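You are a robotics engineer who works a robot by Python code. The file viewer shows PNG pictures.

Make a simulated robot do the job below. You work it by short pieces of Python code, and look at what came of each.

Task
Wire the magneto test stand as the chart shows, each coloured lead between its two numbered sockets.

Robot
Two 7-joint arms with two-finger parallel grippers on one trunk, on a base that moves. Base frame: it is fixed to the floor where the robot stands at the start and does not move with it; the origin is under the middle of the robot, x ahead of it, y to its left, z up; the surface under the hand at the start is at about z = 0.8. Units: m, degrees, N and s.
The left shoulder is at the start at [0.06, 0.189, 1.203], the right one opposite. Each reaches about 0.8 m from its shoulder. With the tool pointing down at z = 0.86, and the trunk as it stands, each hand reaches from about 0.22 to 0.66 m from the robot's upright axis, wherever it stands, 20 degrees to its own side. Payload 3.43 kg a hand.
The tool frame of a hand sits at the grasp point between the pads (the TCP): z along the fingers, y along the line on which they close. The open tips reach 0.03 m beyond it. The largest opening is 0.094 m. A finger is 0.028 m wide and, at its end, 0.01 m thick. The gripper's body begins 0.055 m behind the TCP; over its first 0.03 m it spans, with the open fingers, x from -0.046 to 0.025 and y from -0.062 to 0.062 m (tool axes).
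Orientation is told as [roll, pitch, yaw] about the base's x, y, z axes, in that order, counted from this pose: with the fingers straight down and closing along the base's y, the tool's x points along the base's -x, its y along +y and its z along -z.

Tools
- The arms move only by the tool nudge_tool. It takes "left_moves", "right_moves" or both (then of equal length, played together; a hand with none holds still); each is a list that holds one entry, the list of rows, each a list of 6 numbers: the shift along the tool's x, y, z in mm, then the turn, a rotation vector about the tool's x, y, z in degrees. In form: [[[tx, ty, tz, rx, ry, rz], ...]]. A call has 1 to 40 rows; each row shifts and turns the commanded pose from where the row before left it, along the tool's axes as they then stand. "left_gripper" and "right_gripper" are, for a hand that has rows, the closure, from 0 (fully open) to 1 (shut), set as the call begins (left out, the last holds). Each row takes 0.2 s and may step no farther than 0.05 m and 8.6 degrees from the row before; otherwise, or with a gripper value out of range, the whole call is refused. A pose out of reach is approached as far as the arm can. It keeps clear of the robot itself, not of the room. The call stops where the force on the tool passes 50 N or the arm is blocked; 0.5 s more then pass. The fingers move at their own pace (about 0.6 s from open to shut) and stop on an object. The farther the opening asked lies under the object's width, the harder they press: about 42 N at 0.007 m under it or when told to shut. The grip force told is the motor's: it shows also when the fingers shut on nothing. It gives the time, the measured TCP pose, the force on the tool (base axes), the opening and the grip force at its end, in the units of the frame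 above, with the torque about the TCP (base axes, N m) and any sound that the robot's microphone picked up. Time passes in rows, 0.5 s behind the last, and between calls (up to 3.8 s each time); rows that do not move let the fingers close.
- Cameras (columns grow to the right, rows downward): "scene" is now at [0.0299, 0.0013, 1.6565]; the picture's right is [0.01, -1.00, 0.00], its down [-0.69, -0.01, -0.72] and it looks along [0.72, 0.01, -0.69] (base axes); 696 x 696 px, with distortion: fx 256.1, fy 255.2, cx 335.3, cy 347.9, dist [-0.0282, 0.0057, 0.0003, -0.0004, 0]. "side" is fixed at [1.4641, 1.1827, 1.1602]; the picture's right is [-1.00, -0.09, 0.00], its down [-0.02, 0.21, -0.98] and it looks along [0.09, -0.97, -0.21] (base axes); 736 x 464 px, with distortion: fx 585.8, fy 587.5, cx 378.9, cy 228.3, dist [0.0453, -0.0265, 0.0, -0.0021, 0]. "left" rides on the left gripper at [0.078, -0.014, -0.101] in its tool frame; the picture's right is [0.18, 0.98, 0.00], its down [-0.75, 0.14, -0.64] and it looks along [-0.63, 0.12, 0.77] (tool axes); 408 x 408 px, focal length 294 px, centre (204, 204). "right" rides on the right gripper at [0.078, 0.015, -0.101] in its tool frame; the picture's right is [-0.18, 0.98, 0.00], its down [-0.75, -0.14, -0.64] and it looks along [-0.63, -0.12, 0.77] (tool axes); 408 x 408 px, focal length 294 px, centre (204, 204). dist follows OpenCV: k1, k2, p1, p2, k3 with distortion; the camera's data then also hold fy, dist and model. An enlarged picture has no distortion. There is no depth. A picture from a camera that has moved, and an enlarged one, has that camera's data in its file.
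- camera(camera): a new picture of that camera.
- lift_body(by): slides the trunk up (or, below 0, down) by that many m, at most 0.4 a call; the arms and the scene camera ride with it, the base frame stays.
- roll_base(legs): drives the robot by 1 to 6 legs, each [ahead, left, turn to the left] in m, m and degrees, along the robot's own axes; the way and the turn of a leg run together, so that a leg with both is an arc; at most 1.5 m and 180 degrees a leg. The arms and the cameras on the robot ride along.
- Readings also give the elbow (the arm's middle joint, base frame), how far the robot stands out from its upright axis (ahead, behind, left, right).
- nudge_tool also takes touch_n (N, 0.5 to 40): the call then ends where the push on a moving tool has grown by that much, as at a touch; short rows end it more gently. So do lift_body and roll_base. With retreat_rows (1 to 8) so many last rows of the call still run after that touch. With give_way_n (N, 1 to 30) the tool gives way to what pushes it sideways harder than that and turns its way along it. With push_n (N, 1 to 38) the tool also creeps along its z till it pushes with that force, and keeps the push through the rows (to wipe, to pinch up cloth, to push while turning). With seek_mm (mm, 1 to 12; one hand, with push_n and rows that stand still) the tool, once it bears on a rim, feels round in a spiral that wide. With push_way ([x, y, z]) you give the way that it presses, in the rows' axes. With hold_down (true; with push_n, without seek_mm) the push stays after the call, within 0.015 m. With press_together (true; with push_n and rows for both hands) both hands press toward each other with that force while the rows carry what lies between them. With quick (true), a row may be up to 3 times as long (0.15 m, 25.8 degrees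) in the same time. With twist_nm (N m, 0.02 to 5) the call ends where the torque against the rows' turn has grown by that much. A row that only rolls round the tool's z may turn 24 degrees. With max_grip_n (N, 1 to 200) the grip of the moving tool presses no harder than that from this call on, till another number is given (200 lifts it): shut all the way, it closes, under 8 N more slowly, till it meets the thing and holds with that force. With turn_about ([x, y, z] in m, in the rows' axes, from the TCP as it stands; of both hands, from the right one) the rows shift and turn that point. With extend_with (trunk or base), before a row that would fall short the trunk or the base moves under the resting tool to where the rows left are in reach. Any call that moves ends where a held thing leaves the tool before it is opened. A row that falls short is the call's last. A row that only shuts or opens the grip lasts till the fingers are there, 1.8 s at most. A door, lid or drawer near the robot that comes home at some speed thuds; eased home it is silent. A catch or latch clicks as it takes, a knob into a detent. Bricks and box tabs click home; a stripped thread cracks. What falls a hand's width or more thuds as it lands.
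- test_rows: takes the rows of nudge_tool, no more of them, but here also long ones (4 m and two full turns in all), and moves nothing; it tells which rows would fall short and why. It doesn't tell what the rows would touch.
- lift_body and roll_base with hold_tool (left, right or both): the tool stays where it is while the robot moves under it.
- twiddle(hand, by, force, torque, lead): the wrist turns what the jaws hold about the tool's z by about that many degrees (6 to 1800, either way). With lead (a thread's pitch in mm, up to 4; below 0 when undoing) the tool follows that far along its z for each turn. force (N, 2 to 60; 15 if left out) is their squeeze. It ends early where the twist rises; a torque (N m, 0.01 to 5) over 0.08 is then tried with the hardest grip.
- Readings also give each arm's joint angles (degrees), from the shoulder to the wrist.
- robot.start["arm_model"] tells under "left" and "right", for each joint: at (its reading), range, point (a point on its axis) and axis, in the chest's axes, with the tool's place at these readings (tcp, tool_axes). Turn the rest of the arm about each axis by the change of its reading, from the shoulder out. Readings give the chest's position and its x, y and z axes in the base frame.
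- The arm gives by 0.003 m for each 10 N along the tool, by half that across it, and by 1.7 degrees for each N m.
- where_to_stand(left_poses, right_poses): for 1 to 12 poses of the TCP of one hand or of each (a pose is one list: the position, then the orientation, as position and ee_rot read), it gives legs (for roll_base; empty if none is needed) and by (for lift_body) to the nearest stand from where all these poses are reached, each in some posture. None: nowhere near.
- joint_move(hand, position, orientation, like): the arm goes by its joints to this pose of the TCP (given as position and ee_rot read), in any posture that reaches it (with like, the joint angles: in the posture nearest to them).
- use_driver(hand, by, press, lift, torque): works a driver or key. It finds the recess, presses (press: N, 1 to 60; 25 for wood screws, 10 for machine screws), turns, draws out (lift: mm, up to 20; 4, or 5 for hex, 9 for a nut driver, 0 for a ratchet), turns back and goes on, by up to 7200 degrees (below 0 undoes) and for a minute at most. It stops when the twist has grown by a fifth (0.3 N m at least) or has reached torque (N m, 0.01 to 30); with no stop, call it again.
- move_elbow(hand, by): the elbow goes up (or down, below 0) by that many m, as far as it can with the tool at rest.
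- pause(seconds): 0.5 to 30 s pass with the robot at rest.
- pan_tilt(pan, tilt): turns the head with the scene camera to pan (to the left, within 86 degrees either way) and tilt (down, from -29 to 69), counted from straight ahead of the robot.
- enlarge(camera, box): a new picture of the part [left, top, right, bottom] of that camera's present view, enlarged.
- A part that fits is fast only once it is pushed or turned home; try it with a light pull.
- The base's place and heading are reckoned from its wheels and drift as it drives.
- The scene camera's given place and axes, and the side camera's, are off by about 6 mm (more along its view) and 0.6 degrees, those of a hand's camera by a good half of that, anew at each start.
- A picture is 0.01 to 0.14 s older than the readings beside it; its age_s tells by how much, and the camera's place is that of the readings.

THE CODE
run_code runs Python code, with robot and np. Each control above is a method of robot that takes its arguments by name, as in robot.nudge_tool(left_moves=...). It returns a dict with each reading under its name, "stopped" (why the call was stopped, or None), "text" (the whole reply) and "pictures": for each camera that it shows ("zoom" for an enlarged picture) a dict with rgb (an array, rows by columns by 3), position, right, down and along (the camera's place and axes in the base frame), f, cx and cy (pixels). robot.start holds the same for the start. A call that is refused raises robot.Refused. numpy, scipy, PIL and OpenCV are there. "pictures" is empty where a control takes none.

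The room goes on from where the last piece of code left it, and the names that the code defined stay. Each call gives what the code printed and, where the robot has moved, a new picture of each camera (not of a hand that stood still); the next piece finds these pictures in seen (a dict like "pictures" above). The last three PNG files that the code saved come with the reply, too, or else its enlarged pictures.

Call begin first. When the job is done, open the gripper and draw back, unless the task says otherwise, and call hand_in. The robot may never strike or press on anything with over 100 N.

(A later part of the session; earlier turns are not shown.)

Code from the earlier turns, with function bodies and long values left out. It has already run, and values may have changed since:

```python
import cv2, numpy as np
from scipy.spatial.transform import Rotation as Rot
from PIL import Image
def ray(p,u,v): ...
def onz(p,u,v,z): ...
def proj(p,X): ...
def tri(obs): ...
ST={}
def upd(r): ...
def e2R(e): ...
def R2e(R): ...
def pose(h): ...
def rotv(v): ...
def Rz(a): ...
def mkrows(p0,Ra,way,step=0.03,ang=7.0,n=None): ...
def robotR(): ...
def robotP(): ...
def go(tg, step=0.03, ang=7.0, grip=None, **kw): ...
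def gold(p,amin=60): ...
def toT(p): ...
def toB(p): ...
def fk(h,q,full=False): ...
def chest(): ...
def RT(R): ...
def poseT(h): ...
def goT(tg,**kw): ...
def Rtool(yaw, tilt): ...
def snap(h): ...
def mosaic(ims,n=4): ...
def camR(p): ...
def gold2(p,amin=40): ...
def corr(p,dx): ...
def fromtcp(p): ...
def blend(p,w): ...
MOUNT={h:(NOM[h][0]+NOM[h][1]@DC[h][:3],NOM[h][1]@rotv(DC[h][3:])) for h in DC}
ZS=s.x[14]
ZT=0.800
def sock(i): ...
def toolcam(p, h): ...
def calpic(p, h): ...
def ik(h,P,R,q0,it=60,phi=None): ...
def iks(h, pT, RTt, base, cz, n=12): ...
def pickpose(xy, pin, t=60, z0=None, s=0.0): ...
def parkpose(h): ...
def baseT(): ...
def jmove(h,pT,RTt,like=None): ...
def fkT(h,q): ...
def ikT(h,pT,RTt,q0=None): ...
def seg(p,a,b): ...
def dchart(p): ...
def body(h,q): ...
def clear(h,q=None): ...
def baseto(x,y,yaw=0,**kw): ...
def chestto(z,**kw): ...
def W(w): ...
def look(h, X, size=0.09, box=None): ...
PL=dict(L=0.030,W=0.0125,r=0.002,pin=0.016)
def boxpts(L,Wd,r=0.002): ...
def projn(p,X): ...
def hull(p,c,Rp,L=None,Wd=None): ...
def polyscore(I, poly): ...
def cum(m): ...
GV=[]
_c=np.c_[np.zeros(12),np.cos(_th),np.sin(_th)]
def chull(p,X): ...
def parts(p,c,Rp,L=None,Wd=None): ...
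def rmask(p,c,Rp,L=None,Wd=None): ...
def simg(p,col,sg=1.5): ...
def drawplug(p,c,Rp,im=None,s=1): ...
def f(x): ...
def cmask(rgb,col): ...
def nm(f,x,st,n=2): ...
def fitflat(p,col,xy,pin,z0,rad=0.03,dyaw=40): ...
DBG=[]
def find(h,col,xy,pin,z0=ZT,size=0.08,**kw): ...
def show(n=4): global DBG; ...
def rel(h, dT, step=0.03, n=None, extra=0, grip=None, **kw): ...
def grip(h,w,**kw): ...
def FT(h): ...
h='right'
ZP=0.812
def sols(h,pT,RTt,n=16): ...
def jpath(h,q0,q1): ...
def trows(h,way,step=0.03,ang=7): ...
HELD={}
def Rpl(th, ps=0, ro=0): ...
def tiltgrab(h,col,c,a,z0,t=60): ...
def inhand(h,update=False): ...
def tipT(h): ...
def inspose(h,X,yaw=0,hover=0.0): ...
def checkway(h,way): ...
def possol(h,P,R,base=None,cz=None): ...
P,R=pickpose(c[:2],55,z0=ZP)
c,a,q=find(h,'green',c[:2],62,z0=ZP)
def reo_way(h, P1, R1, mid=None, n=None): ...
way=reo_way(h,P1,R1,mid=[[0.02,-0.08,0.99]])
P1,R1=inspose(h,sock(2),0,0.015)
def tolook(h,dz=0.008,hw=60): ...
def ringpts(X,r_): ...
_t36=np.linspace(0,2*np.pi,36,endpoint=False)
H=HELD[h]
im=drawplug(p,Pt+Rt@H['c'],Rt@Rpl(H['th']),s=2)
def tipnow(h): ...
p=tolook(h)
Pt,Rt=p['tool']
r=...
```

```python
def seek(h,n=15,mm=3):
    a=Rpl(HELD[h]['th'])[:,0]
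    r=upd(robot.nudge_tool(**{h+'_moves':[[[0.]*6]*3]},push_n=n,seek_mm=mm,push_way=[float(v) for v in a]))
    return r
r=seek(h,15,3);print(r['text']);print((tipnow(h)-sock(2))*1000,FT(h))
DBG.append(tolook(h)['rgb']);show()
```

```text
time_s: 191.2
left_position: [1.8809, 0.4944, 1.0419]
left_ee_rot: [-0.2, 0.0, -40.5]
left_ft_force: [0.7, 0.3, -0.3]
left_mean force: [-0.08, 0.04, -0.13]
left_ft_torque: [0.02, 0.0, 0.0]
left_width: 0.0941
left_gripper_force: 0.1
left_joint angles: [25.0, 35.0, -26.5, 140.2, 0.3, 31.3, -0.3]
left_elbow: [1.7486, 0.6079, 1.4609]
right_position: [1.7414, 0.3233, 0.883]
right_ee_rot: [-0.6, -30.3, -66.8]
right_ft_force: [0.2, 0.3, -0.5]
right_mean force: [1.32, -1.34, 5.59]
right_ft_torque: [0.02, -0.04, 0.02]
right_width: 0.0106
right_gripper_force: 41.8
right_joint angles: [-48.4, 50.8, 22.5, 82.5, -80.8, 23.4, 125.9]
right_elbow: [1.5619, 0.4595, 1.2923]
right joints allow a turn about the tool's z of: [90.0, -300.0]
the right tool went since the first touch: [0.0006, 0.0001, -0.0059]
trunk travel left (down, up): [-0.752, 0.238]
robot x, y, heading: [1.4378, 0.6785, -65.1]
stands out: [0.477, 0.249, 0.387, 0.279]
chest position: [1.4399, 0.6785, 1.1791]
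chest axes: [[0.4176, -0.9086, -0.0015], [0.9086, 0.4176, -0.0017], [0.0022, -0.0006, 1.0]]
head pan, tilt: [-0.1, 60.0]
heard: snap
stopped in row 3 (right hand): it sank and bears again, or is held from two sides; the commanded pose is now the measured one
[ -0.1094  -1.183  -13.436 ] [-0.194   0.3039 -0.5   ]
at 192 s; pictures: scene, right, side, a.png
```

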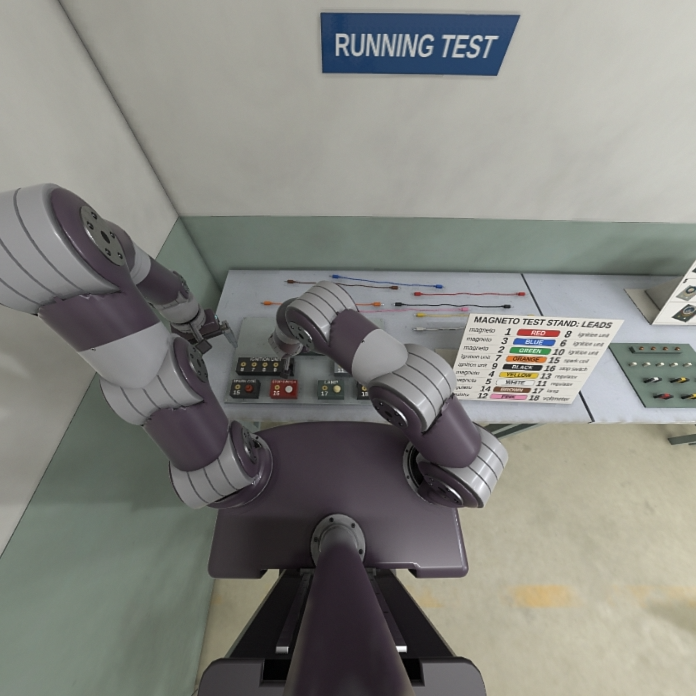

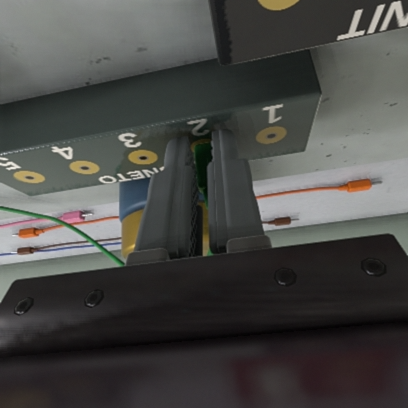

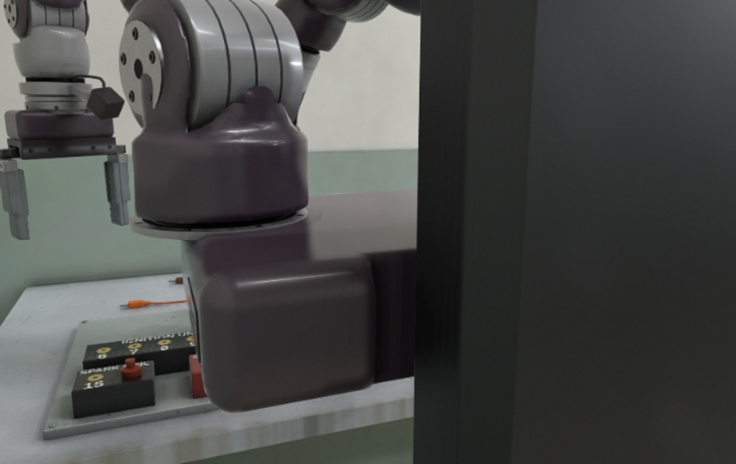

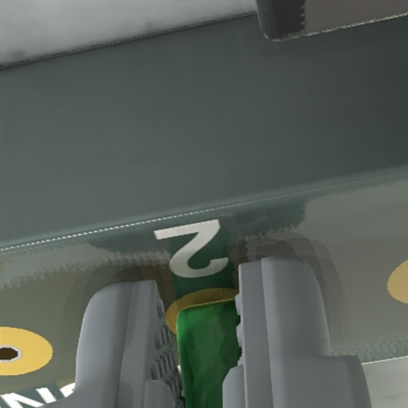

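```python
print([k for k in r.keys() if 'left' not in k and 'right_' not in k])
r=rel(h,[0,0,-0.005],step=0.001,touch_n=14);print('press',r['stopped'] is not None,(tipnow(h)-sock(2))*1000,FT(h),r.get('heard'))
r=rel(h,[0,0,0.0012],step=0.0006,extra=3);print('pull',(tipnow(h)-sock(2))*1000,FT(h),r['right_mean force'],r.get('heard'))
r=rel(h,[0,0,-0.005],step=0.001,touch_n=12);print('press',r['stopped'] is not None,(tipnow(h)-sock(2))*1000,FT(h),r.get('heard'))
grip(h,0.024)
P,R=poseT(h);rel(h,-R[:,2]*0.03,step=0.01)
DBG.append(look(h,sock(2)+[0,0,0.015],0.08)['rgb'])
rel(h,-R[:,2]*0.06,step=0.02)
goT({h:[([-0.14,-0.25,1.10],Rtool(0,-10))]})
show()
def over(box=(200,250,520,420)):
    Z=robot.enlarge(camera='scene',box=list(box))['pictures']['zoom'];return Z
Z=over((225,260,465,420));Image.fromarray(Z['rgb']).save('b.png')
```

```text
['stopped', 'text', 'time_s', "right joints allow a turn about the tool's z of", 'the right tool went since the first touch', 'robot x, y, heading', 'stands out', 'chest position', 'chest axes', 'head pan, tilt', 'heard', 'stopped in row 3 (right hand)', 'pictures']
press False [  0.0161  -1.1431 -13.4343] [-2.3104 -1.2776  9.4   ] None
pull [ -0.0701  -1.1011 -13.4753] [-3.1415 -1.6766  8.8   ] [-2.36, 1.7, 8.99] None
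press False [  0.2192   0.9941 -13.669 ] [-3.9069 -3.4156 20.5   ] None
at 203 s; pictures: scene, right, side, a.png, b.png
```

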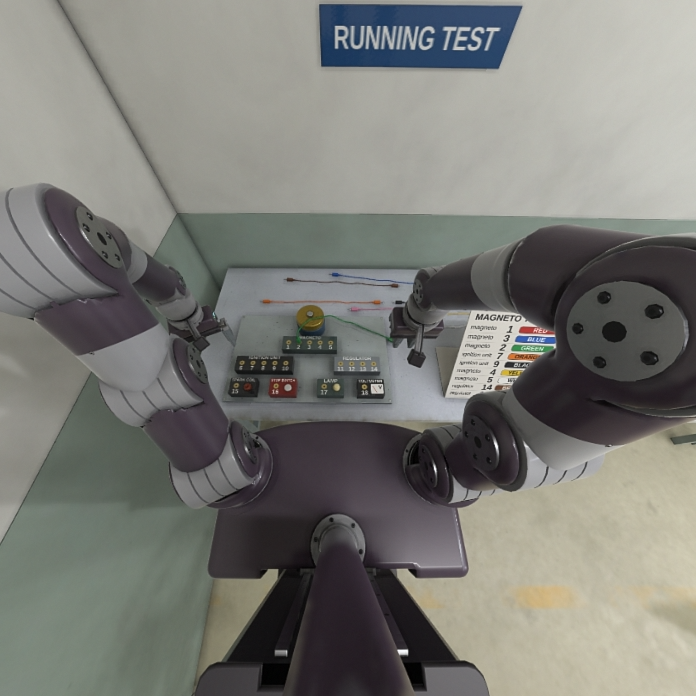

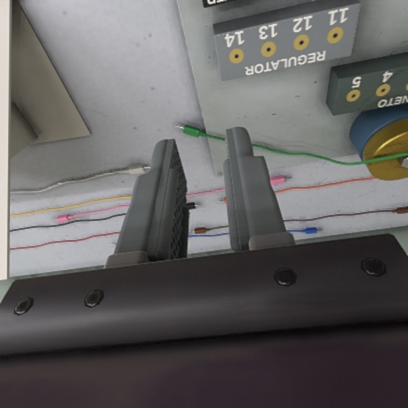

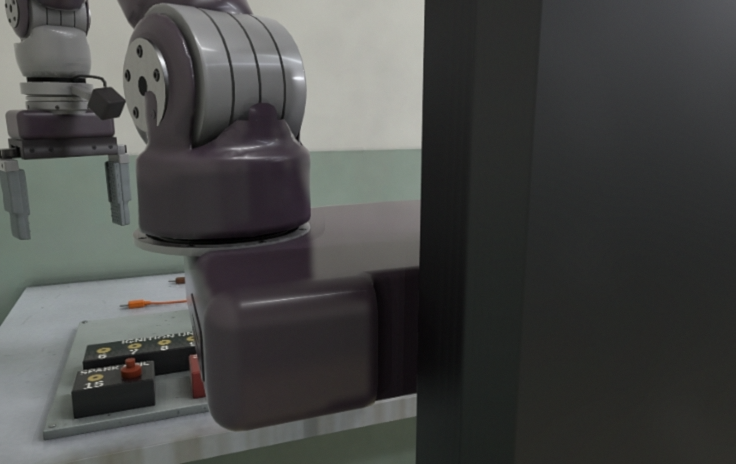

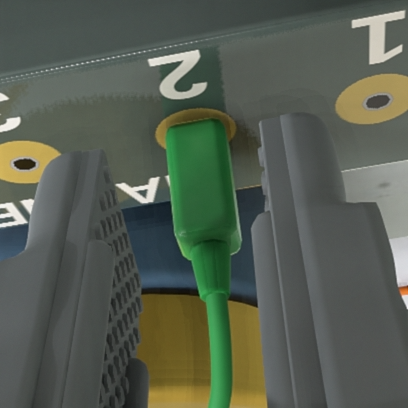

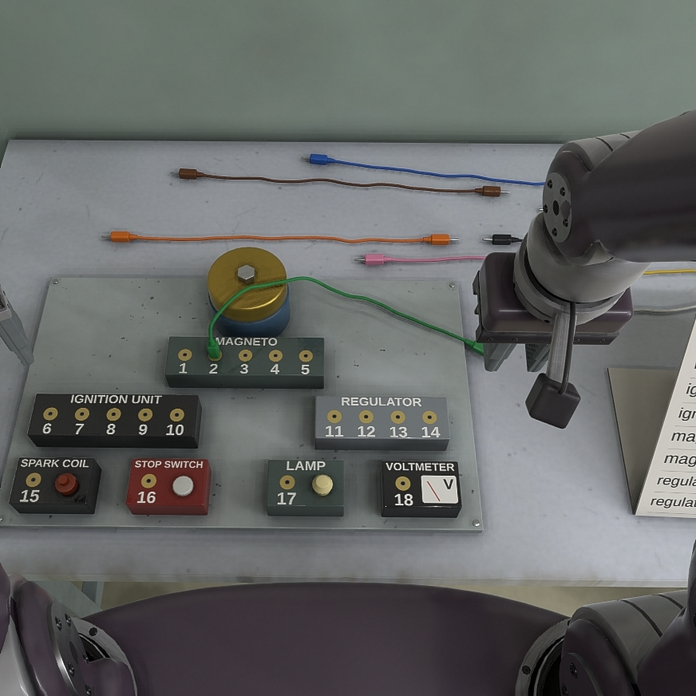

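```python
print(ST['right_joint angles'],poseT(h)[0],ST['chest position'])
CIN=np.array([-0.0058,0,0.0298])     # plug centre in the inserting hand
def Rpl_pick(): return np.array([[-1.,0,0],[0,1,0],[0,0,-1]]).T   # plug frame in the picking hand: pin toward -x
CPK=np.array([0.0305,0,0.025])
def ho_poses(pk,X,beta,yaw):
    sg=-1 if pk=='right' else 1
    R1=Rtool(sg*90+yaw,beta);P1=np.array(X)-R1@CPK
    return (P1,R1),ins_from(np.array(X),R1@Rpl_pick())
def ins_from(X,Rp):
    a=Rp[:,0];f=Rp[:,1]*np.sign(Rp[0,1]);z2=np.cos(np.radians(30))*a+.5*f;x2=(a-np.cos(np.radians(30))*z2)/.5
    R2=np.array([x2,np.cross(z2,x2),z2]).T
    return X-R2@CIN,R2
def anysol(h,P,R,base,cz):
    Rb=Rz(base[2]);Pl=Rb.T@(np.array(P)-[base[0],base[1],cz]);Rl=Rb.T@R
    for g in ([0,50,30,70,60,40,0],[0,50,30,70,-60,40,0]):
        q,e=ik(h,Pl,Rl,g)
        if e<1e-3 and q[5]>0: return np.round(q)
for cz in (1.17,1.25):
 for X in ([0.0,-0.1,1.0],[0.05,-0.1,1.02]):
  for beta,yaw in ((30,0),(40,0),(40,-15),(45,-15),(50,-25)):
    (P1,R1),(P2,R2)=ho_poses('right',X,beta,yaw)
    print(cz,X,beta,yaw,anysol('right',P1,R1,(-0.47,-0.1,0),cz),anysol('left',P2,R2,(-0.47,-0.1,0),cz))
```

```text
[-8.3, 2.5, -5.5, 142.7, -3.2, 30.6, 11.8] [-0.1392 -0.2479  1.1025] [1.4391, 0.6775, 1.1683]
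1.17 [0.0, -0.1, 1.0] 30 0 [-7. 31. 19. 93. 47. 43. 60.] [ -3.  -5.  81.  80. 114.  52. -82.]
1.17 [0.0, -0.1, 1.0] 40 0 [-2. 32. 24. 91. 58. 49. 46.] [ -7.  -8.  76.  85. 114.  41. -83.]
1.17 [0.0, -0.1, 1.0] 40 -15 [-4. 24. 30. 99. 75. 39. 43.] [ -1.   6.  63.  83.  93.  50. -79.]
1.17 [0.0, -0.1, 1.0] 45 -15 [-2. 25. 32. 98. 80. 43. 36.] [ -3.   4.  63.  84.  92.  44. -78.]
1.17 [0.0, -0.1, 1.0] 50 -25 [ -2.  20.  40. 101. 100.  44.  25.] [ -3.   9.  56.  83.  79.  46. -76.]
1.17 [0.05, -0.1, 1.02] 30 0 [-6. 39. 13. 82. 40. 51. 69.] [ -3.   7.  67.  78. 110.  51. -76.]
1.17 [0.05, -0.1, 1.02] 40 0 None [ -6.   2.  66.  79. 106.  39. -74.]
1.17 [0.05, -0.1, 1.02] 40 -15 [-3. 31. 22. 90. 64. 43. 56.] [ -1.  15.  53.  77.  86.  50. -69.]
1.17 [0.05, -0.1, 1.02] 45 -15 [-2. 32. 24. 90. 71. 46. 49.] [ -3.  13.  53.  78.  84.  45. -69.]
1.17 [0.05, -0.1, 1.02] 50 -25 [-2. 26. 32. 94. 90. 43. 37.] [ -3.  18.  46.  76.  72.  48. -67.]
1.25 [0.0, -0.1, 1.0] 30 0 [-7. 40. 24. 88. 55. 37. 49.] None
1.25 [0.0, -0.1, 1.0] 40 0 [-2. 43. 28. 85. 65. 45. 36.] [ -7.   5.  85.  71. 122.  45. -94.]
1.25 [0.0, -0.1, 1.0] 40 -15 [-4. 34. 36. 91. 86. 38. 29.] [ -1.  19.  69.  72.  99.  51. -89.]
1.25 [0.0, -0.1, 1.0] 45 -15 [-2. 36. 38. 90. 89. 43. 24.] [ -3.  15.  71.  73. 100.  45. -90.]
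1.25 [0.0, -0.1, 1.0] 50 -25 [ -2.  32.  46.  91. 108.  46.  13.] [ -3.  19.  64.  73.  87.  45. -88.]
1.25 [0.05, -0.1, 1.02] 30 0 [-6. 47. 17. 79. 46. 44. 60.] [ -3.  16.  81.  60. 113.  52. -81.]
1.25 [0.05, -0.1, 1.02] 40 0 [-2. 49. 20. 76. 57. 50. 48.] [ -6.  13.  75.  67. 114.  42. -85.]
1.25 [0.05, -0.1, 1.02] 40 -15 [-3. 40. 27. 85. 74. 39. 44.] [ -1.  26.  59.  68.  93.  50. -79.]
1.25 [0.05, -0.1, 1.02] 45 -15 [-2. 41. 29. 84. 79. 44. 37.] [ -3.  22.  60.  69.  92.  45. -80.]
1.25 [0.05, -0.1, 1.02] 50 -25 [-2. 37. 37. 86. 99. 44. 25.] [ -3.  27.  53.  68.  79.  46. -77.]
at 203 s; pictures: none, as the robot has not moved
```

```python
way=[([-0.02,-0.28,1.05],Rtool(-40,0)),([0.02,-0.30,0.97],Rtool(-110,0)),([0.02,-0.31,0.90],Rtool(-110,0))]
checkway(h,way);goT({h:way},grip={h:W(0.06)})
c,a,q=find(h,'green',[0.03,-0.295],-110,z0=ZT,size=0.12,rad=0.05);show();print(ST['right_joint angles'])
```

```text
way: chart 0.082 low 0.86 ikerr 0.0002 qend [  4.  54.  -1. 100.   0.  27. 107.] | every row is in reach
find green [ 0.0342 -0.2913  0.806 ] -115.2 q 0.87
[4.6, 51.5, 3.0, 99.6, 0.2, 25.9, 106.2]
at 208 s; pictures: scene, right, side, a.png
```

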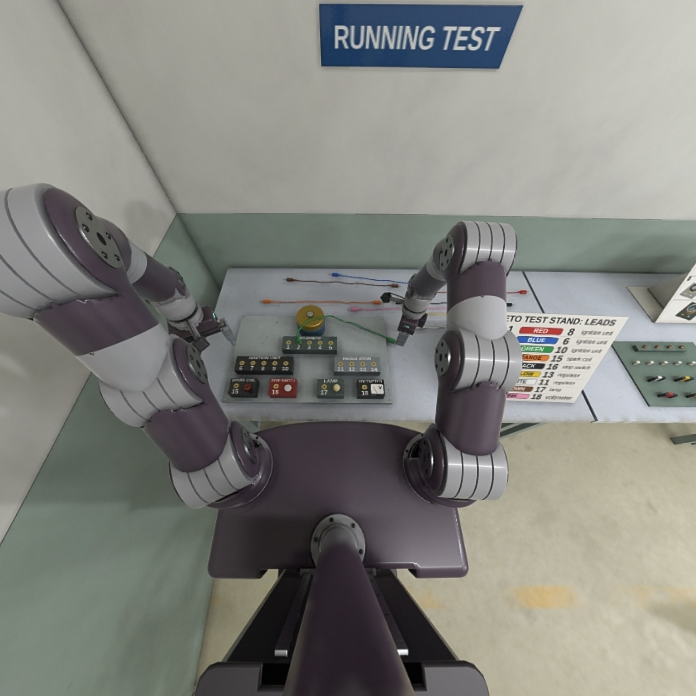

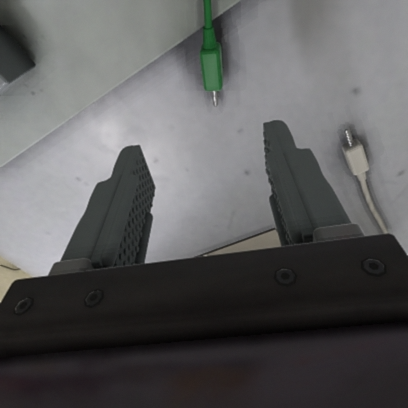

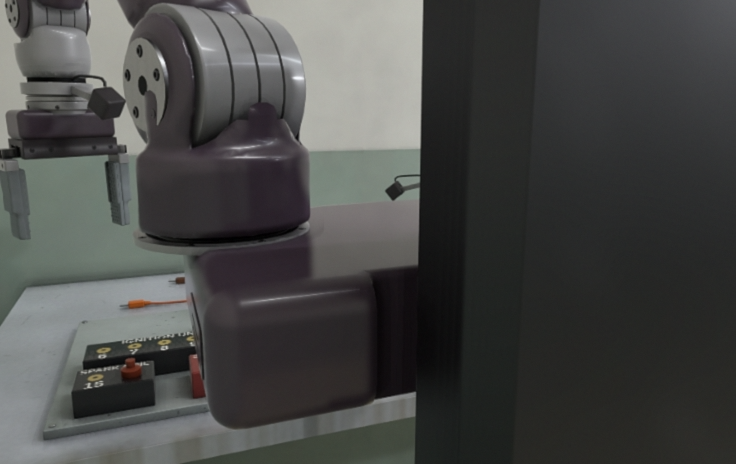

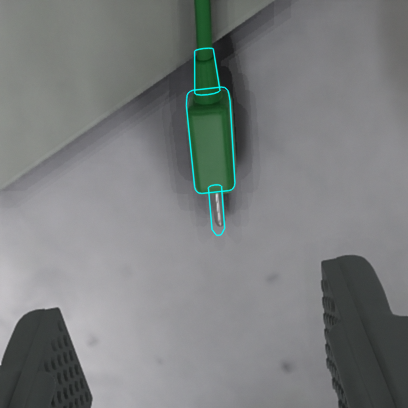

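```python
def Rpose(yaw,pitch,roll): return Rz(yaw)@rotv([0,pitch,0])@rotv([roll,0,0])   # pitch>0: pin down
def fit6(ps,col,c,a,pitch=0,roll=0):
    Ss=[simg(p,col) for p in ps]
    f=lambda x:-sum(float((S_*rmask(p,x[:3]/1000,Rpose(*x[3:]))).sum()) for p,S_ in zip(ps,Ss))
    best=min([nm(f,np.r_[c*1000,a,pitch,roll+d],[1.5,1.5,2,4,8,10],2) for d in (0,25,-25)],key=f)
    c=best[:3]/1000;Rp=Rpose(*best[3:])
    for p in ps: DBG.append(drawplug(p,c,Rp))
    print('fit6',c,'yaw,pitch,roll',np.round(best[3:],1),'q',round(-f(best)/sum(rmask(p,c,Rp).sum() for p in ps),2))
    return c,best[3:]
pA=look(h,c,0.07)
goT({h:[([0.04,-0.295,0.875],Rtool(-35,-5))]},grip={h:W(0.094)})
pB=look(h,c,0.07)
c6,an=fit6([pA,pB],'green',c,a,10);show()
```

```text
fit6 [ 0.0346 -0.2908  0.8104] yaw,pitch,roll [-115.    12.2    2.3] q 0.82
at 212 s; pictures: scene, right, side, a.png
```

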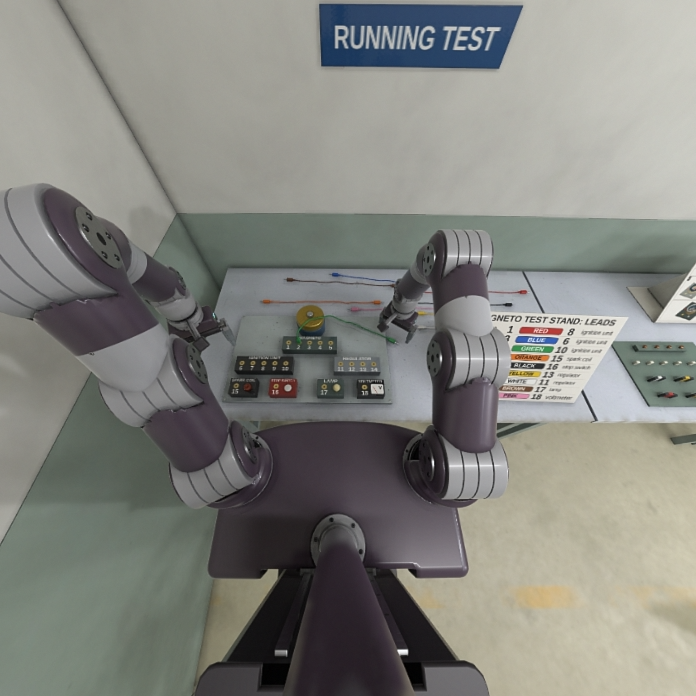

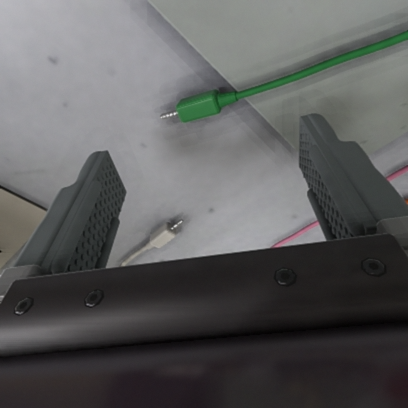

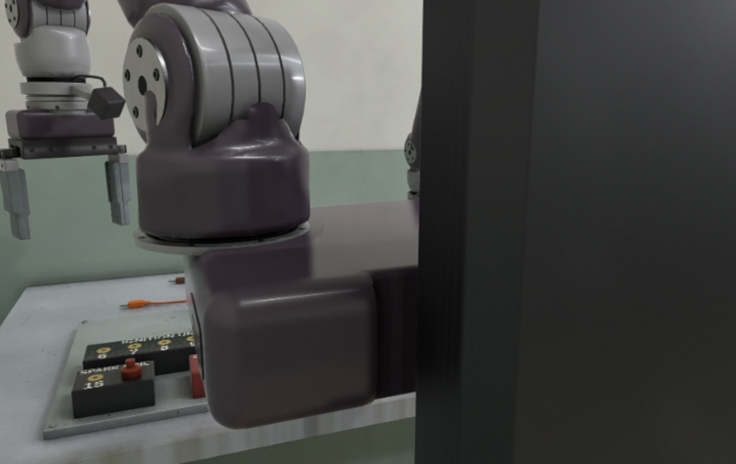

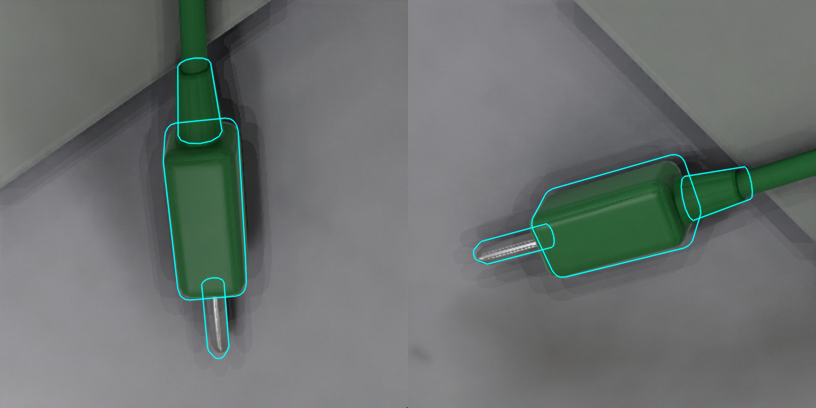

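```python
def simg(p,col,sg=1.3):
    rgb=p['rgb'];m=cmask(rgb,col)
    if col not in('black','white') and m.sum()>200:
        lab=cv2.cvtColor(cv2.GaussianBlur(rgb,(0,0),1.0).astype(np.float32)/255,cv2.COLOR_RGB2LAB)
        core=cv2.erode(m,np.ones((9,9)))>0
        if core.sum()>50:
            d=np.median(lab[core][:,1:],0);d/=np.linalg.norm(d)
            s=(lab[...,1:]@d)/(lab[...,0]+25)**0.5
            k=np.ones((21,21));hi=cv2.dilate(cv2.erode(s,np.ones((3,3))),k);lo=cv2.erode(s,k)
            ref=np.median(s[core]);edge=(hi-lo)>0.3*ref
            near=cv2.dilate(m,np.ones((7,7)))>0
            m=np.where(edge,(s>np.minimum((hi+lo)/2,0.7*ref))&near,(m>0)&(s>0.45*ref)).astype(np.float32)
    return cv2.GaussianBlur(m,(0,0),sg)*2-1
Ss=[simg(p,'green') for p in GV]
f=lambda x:-sum(float((S_*rmask(p,x[:3]/1000,Rz(x[3]),x[4]/1000,x[5]/1000)).sum()) for p,S_ in zip(GV,Ss))
print(nm(f,[149.5,-341.5,806,79,26,12],[1]*6))
c6,an=fit6([pA,pB],'green',c,a,10)
for p in (pA,pB): DBG.append(np.dstack([((simg(p,'green')+1)*127).astype(np.uint8)]*3)//2+p['rgb']//2)
show()
```

```text
[ 149.7486 -341.6233  805.1044   77.7267   26.3754   11.3257]
fit6 [ 0.0346 -0.2909  0.8104] yaw,pitch,roll [-114.7   12.6    4.1] q 0.84
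at 212 s; pictures: a.png
```

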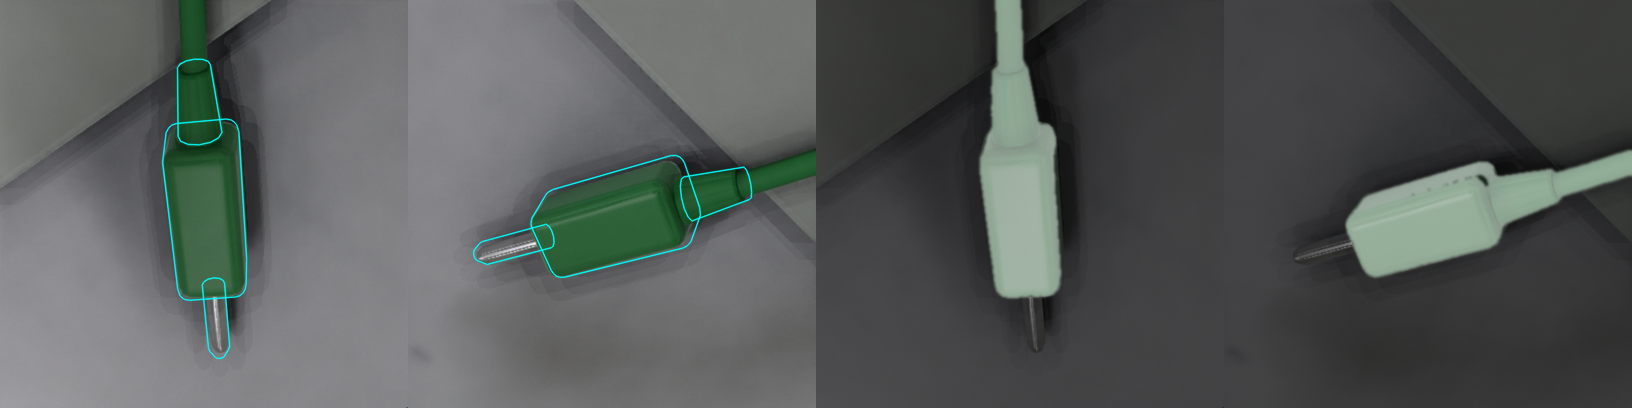

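```python
PL.update(W=0.0115,pin=0.0142)
PK={}
def pingrab(h,col,c,an,z0,w=0.022):
    Rp=Rpose(*an);R=Rtool(an[0],0);ah=np.array([np.cos(np.radians(an[0])),np.sin(np.radians(an[0])),0])
    edge=c+Rp[:,0]*0.0165;P=np.r_[(edge+ah*0.014)[:2],z0+0.030]
    goT({h:[(P+[0,0,0.03],R)]},grip={h:W(w)});goT({h:[(P+[0,0,0.006],R)]},step=0.012)
    r=rel(h,[0,0,-0.012],step=0.002,touch_n=2.5);zt=poseT(h)[0][2]
    print('touch',r['stopped'] is not None,'dz',round(zt-P[2],4),FT(h))
    rel(h,[0,0,0.0006]);r=grip(h,None);print('width',r[h+'_width'],r[h+'_gripper_force'],FT(h))
    cc=R.T@(c-(P+[0,0,0.0006]));cc[1]=0
    PK[h]=dict(col=col,c=cc,pitch=an[1],roll=an[2],yaw=0.)
def RpK(K): return Rpl_pick()@rotv([0,0,K['yaw']])@rotv([0,-K['pitch'],0])@rotv([K['roll'],0,0])
def pklook(h):
    K=PK[h];t,Rm=MOUNT[h];full=dict(position=t,f=294.3,cx=204,cy=204);full['right'],full['down'],full['along']=Rm.T
    u=proj(full,K['c']);u=np.clip(u,70,338)
    return toolcam(robot.enlarge(camera=h,box=[int(u[0]-70),int(u[1]-70),int(u[0]+70),int(u[1]+70)])['pictures']['zoom'],h)
print(Rpl_pick(),Rtool(-115,0).T@Rpose(-115,12,3))
pingrab(h,'green',c6,an,ZT);print(PK,RpK(PK[h]))
p=pklook(h);DBG.append(drawplug(p,PK[h]['c'],RpK(PK[h])))
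rel(h,[0,0.02,0.06],step=0.015)
p=pklook(h);DBG.append(drawplug(p,PK[h]['c'],RpK(PK[h])));DBG.append(p['rgb']);show();print(ST['right_width'])
```

```text
[[-1.  0.  0.]
 [ 0.  1.  0.]
 [ 0.  0. -1.]] [[-0.9781 -0.0109 -0.2076]
 [ 0.      0.9986 -0.0523]
 [ 0.2079 -0.0512 -0.9768]]
touch True dz 0.0001 [0.2014 0.4576 0.    ]
width 0.002 41.9 [-0.0515 -2.5995  0.3   ]
{'right': {'col': 'green', 'c': array([0.0301, 0.    , 0.0202]), 'pitch': np.float64(12.617303846634025), 'roll': np.float64(4.120330217306261), 'yaw': 0.0}} [[-0.9759  0.0157  0.2179]
 [ 0.      0.9974 -0.0719]
 [-0.2184 -0.0701 -0.9733]]
0.002
at 220 s; pictures: scene, right, side, a.png
```

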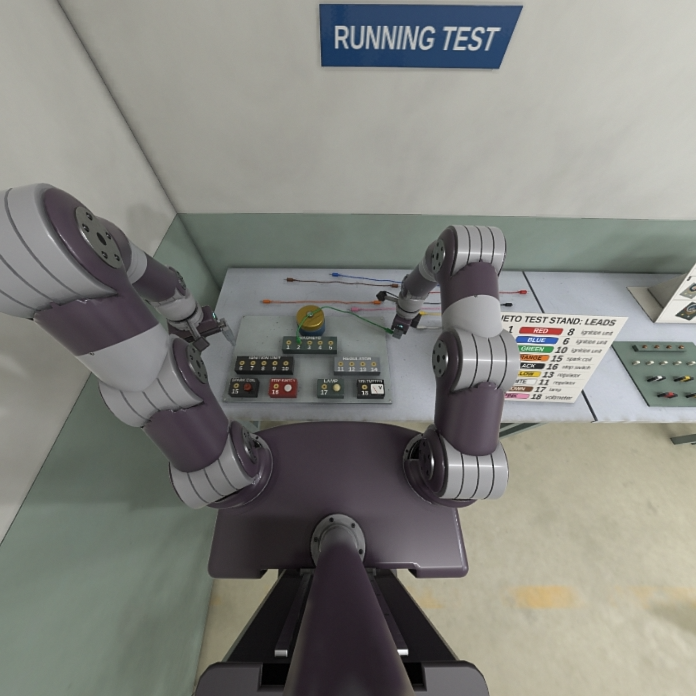

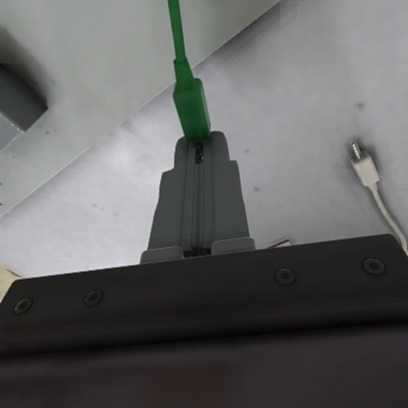

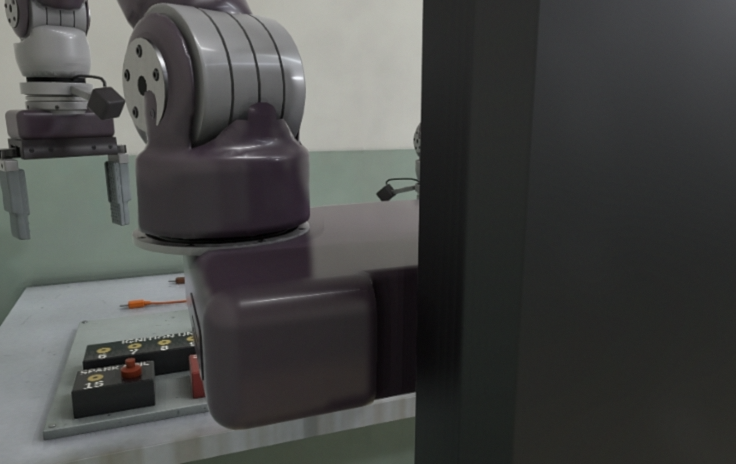

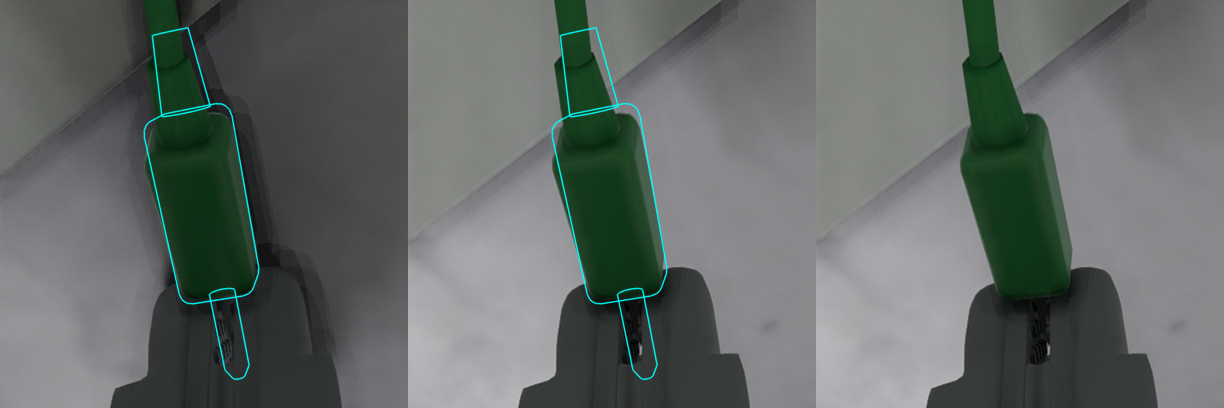

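```python
def RpK(K): return Rpl_pick()@rotv([0,0,K['yaw']])@rotv([0,K['pitch'],0])@rotv([K['roll'],0,0])
def pkfit(h):
    K=PK[h];p=pklook(h);S_=simg(p,K['col']);ps=K['c']+RpK(K)[:,0]*0.022   # pinch point stays
    def mk(x):
        K2=dict(K,yaw=x[3],pitch=x[4],roll=x[5]);K2['c']=ps+x[:3]/1000-RpK(K2)[:,0]*0.022;return K2
    def f(x):
        K2=mk(x);return -float((S_*rmask(p,K2['c'],RpK(K2))).sum())+60*(x[0]**2/4+x[1]**2+x[2]**2)+2*x[3]**2
    x=min([nm(f,[0,0,0,0,K['pitch'],K['roll']+d],[1,.5,1,2,5,8]) for d in (0,20,-20)],key=f)
    PK[h]=K=mk(x);DBG.append(drawplug(p,K['c'],RpK(K)));print('in hand',K['c'],np.round(x,1));return K
pkfit(h)
def ho_pick(pk,X,beta=42,yaw=None):
    sg=-1 if pk=='right' else 1;yaw=sg*15 if yaw is None else yaw;K=PK[pk]
    R1=Rtool(sg*90+yaw,beta-np.clip(K['pitch'],-15,25)*0.6);return np.array(X)-R1@K['c'],R1
def plugnow(pk):
    P,R=poseT(pk);K=PK[pk];return P+R@K['c'],R@RpK(K)
P1,R1=ho_pick('right',[0.03,-0.1,1.02])
way=reo_way(h,P1,R1,mid=[[0.03,-0.2,0.98]]);checkway(h,way)
goT({h:way},step=0.04,ang=8.5);print(ST['right_joint angles'],ST['right_width'],FT(h))
pkfit(h)
X,Rp=plugnow('right');P2,R2=ins_from(X,Rp);print(X,Rp,P2,R2[:,2])
fdir=lambda Rp: Rp[:,1]*np.sign(Rp[0,1])
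Ppre=P2-fdir(Rp)*0.04-Rp[:,0]*0.012
wayL=reo_way('left',Ppre,R2,mid=[[-0.08,0.08,1.10]]);checkway('left',wayL)
show()
```

```text
in hand [ 0.0291 -0.0007  0.0222] [-1.4 -0.8  0.1 -0.3  7.5 -1.1]
way: chart 0.103 low 0.864 ikerr 0.0 qend [ -4.  32.  12. 102.  66.  39.  54.] | every row is in reach
[-3.7, 30.6, 14.6, 102.3, 66.1, 38.6, 53.7] 0.002 [ 0.4979 -0.1099 -0.1   ]
in hand [ 0.0289 -0.0008  0.0224] [-0.2 -0.1 -0.1 -0.4  6.7  1.7]
[ 0.0279 -0.0977  1.0197] [[-0.1907  0.9589 -0.2103]
 [-0.6944 -0.2832 -0.6615]
 [-0.6938  0.0198  0.7199]] [ 0.0131 -0.0762  1.0352] [ 0.3143 -0.743  -0.5909]
way: chart 0.387 low 1.009 ikerr 0.0 qend [ -0.  46. -22. 138.  98.  49. -94.] | every row is in reach
at 224 s; pictures: scene, right, side, a.png
```

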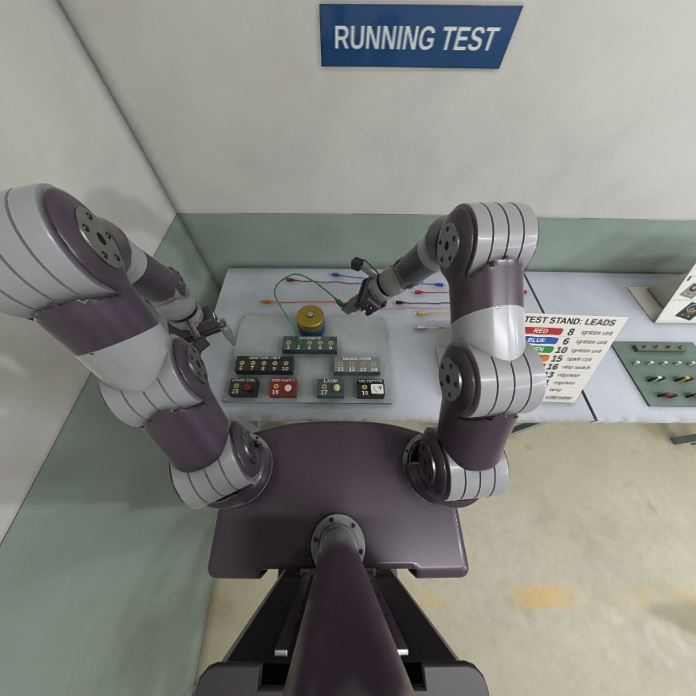

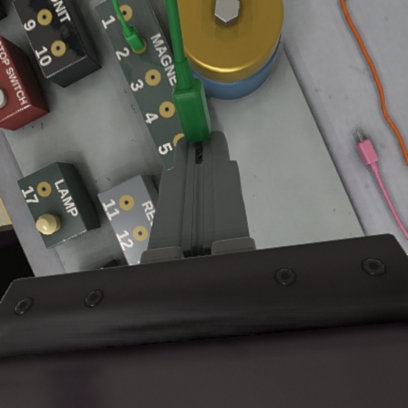

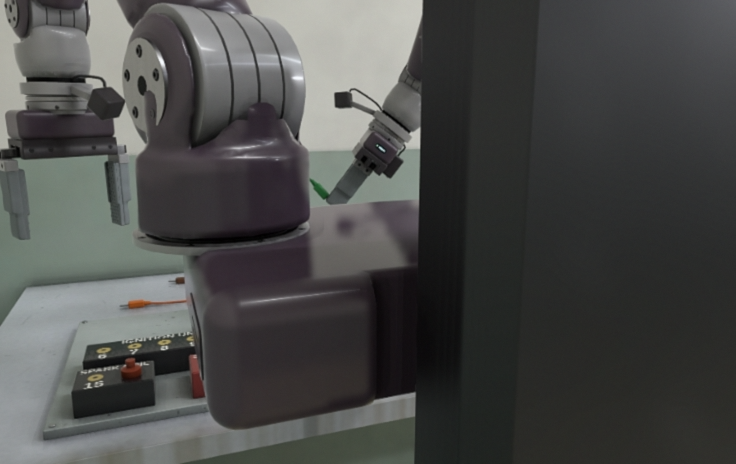

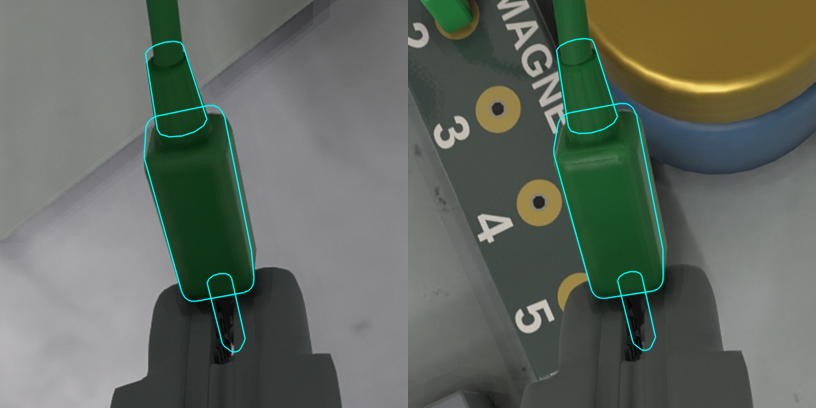

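```python
PL['rel']=0.009
def rmask(p,c,Rp,L=None,Wd=None):
    b,rl,pn=parts(p,c,Rp,L,Wd);m=np.zeros(p['rgb'].shape[:2],np.uint8)
    cb=chull(p,c+np.vstack([_c*.0019+[-.02,0,0],_c*.0019+[-.05,0,0]])@Rp.T)
    for poly,v in((b,255),(rl,255),(cb,255),(pn,0 if (p['position']-c)@Rp[:,0]>PL['L']/2 else None)):
        if v is None: continue
        ce=poly.mean(0);d=poly-ce;poly=ce+d*(1-0.6/np.maximum(2,np.linalg.norm(d,axis=1)))[:,None]
        cv2.fillConvexPoly(m,np.round((poly-.5)*16).astype(np.int32),v,cv2.LINE_AA,4)
    return m.astype(np.float32)/255
def window(p,c,Rp):
    X=c+np.array([[x,y,z] for x in(-.024,.024) for y in(-.013,.013) for z in(-.013,.013)])@Rp.T
    m=np.zeros(p['rgb'].shape[:2],np.uint8);cv2.fillConvexPoly(m,np.round(chull(p,X)).astype(np.int32),1);return m.astype(np.float32)
def fitR(ps,col,c,Rp,rolls=(0,),free=True,draw=True):
    # full pose from several pictures; every picture after the first may be shifted a little
    Ss=[simg(p,col)*window(p,c,Rp) for p in ps];n=len(ps)-1 if free else 0
    def cs(x,k): return c+x[:3]/1000+(camR(ps[k])[:,:2]@x[4+2*k:6+2*k]/1000 if (k and n) else 0)
    def f(x): return -sum(float((S_*rmask(p,cs(x,k),Rp@rotv(x[3:6]))).sum()) for k,(p,S_) in enumerate(zip(ps,Ss)))+40*np.sum(x[6:]**2)
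    x=min([nm(f,np.r_[0,0,0,d,0,0,np.zeros(2*n)],[1.5,1.5,1.5,8,5,5]+[1]*2*n,3) for d in rolls],key=f)
    R2=Rp@rotv(x[3:6]);q=-f(x)/sum(((S_!=0)*rmask(p,cs(x,k),R2)).sum() for k,(p,S_) in enumerate(zip(ps,Ss)))
    if draw:
        for k,p in enumerate(ps): DBG.append(drawplug(p,cs(x,k),R2))
    print('fitR',np.round(x,1),'q',round(q,2));return c+x[:3]/1000,R2,q,x
goT({'left':wayL},step=0.04,ang=8.5,grip={'left':W(0.04)});print(ST['left_joint angles'],poseT('left')[0],Ppre)
X,Rp=plugnow('right')
pl=look('left',X,0.07);pr=look('right',X,0.06)
X2,Rp2,q,x=fitR([pl,pr],'green',X,Rp@rotv([0,5,0]));print(X2,Rp2);show()
```

```text
[-0.1, 47.5, -26.7, 141.0, 97.6, 49.0, -93.9] [-0.0245 -0.0555  1.0437] [-0.0229 -0.0565  1.0428]
fitR [ 0.5  0.4  1.9  0.3  0.  -1.7 -0.3  1. ] q 0.92
[ 0.0286 -0.0996  1.0206] [[-0.2009  0.9519 -0.2313]
 [-0.6248 -0.3064 -0.7182]
 [-0.7545  0.0002  0.6563]]
at 229 s; pictures: scene, left, side, a.png
```

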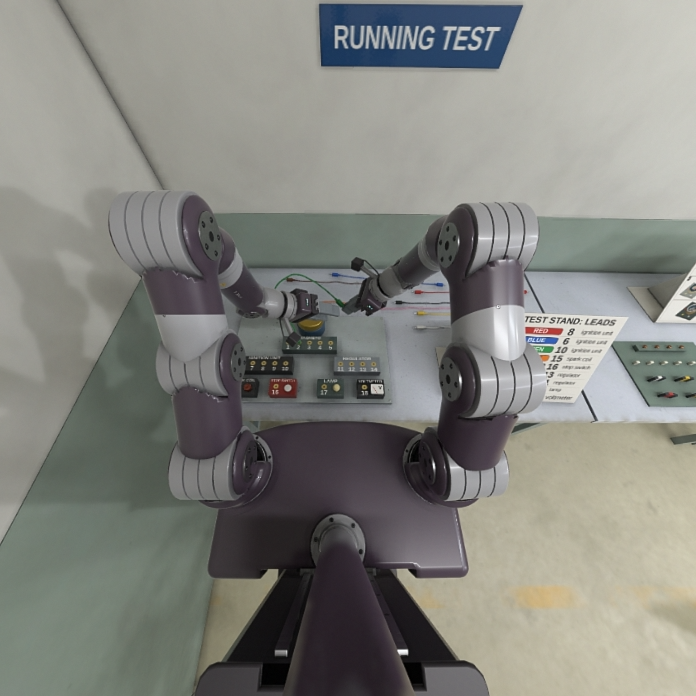

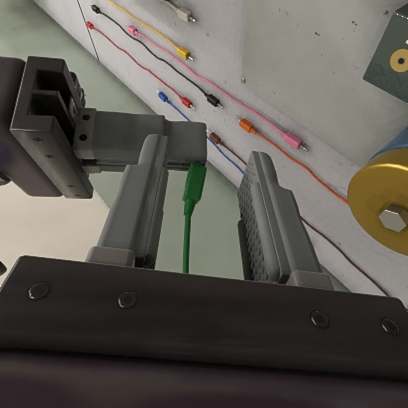

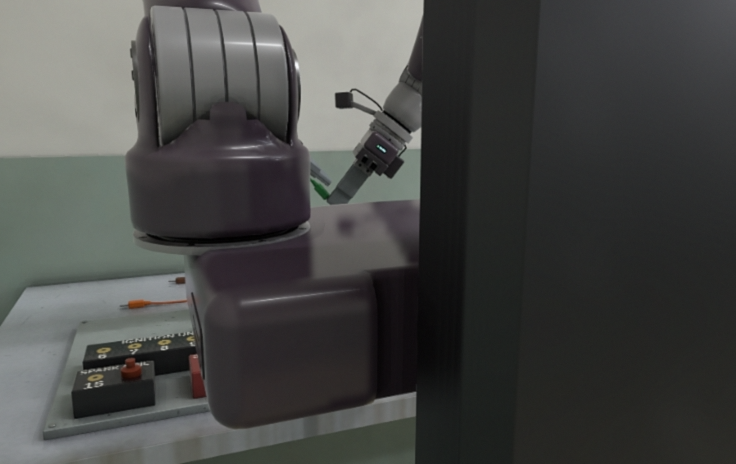

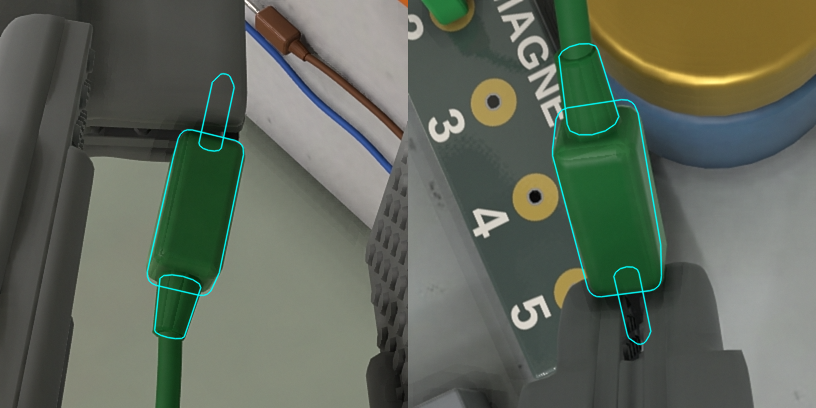

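```python
def gofrom(h,start,way,step=0.012,ang=5,grip=None,**kw):
    rows=mkrows(np.array(start[0]),np.array(start[1]),way,step,ang)
    a={h+'_moves':[rows]}
    if grip is not None: a[h+'_gripper']=grip
    r=upd(robot.nudge_tool(**a,**kw))
    if r['stopped']: print('STOPPED',r['stopped'][:100])
    return r
P2,R2=ins_from(X2,Rp2);f_=fdir(Rp2);a_=Rp2[:,0]
r=gofrom('left',pl['tool'],[(P2-f_*0.035-a_*0.008,R2),(P2-a_*0.006,R2),(P2,R2)],grip=W(0.032),touch_n=4)
print(ST['left_joint angles'],poseT('left')[0]-P2,FT('left'),FT('right'))
pl=look('left',X2,0.07);pr=look('right',X2,0.07)
Pt,Rt=pl['tool'];DBG.append(drawplug(pl,Pt+Rt@CIN,Rt@Rpl(30)));DBG.append(pr['rgb']);show()
```

```text
[-5.7, 50.5, -27.1, 131.4, 94.5, 41.7, -86.1] [ 0.0003 -0.001  -0.0007] [0.4834 1.0983 0.5   ] [ 1.0471 -0.3516 -0.1   ]
at 233 s; pictures: scene, left, side, a.png
```

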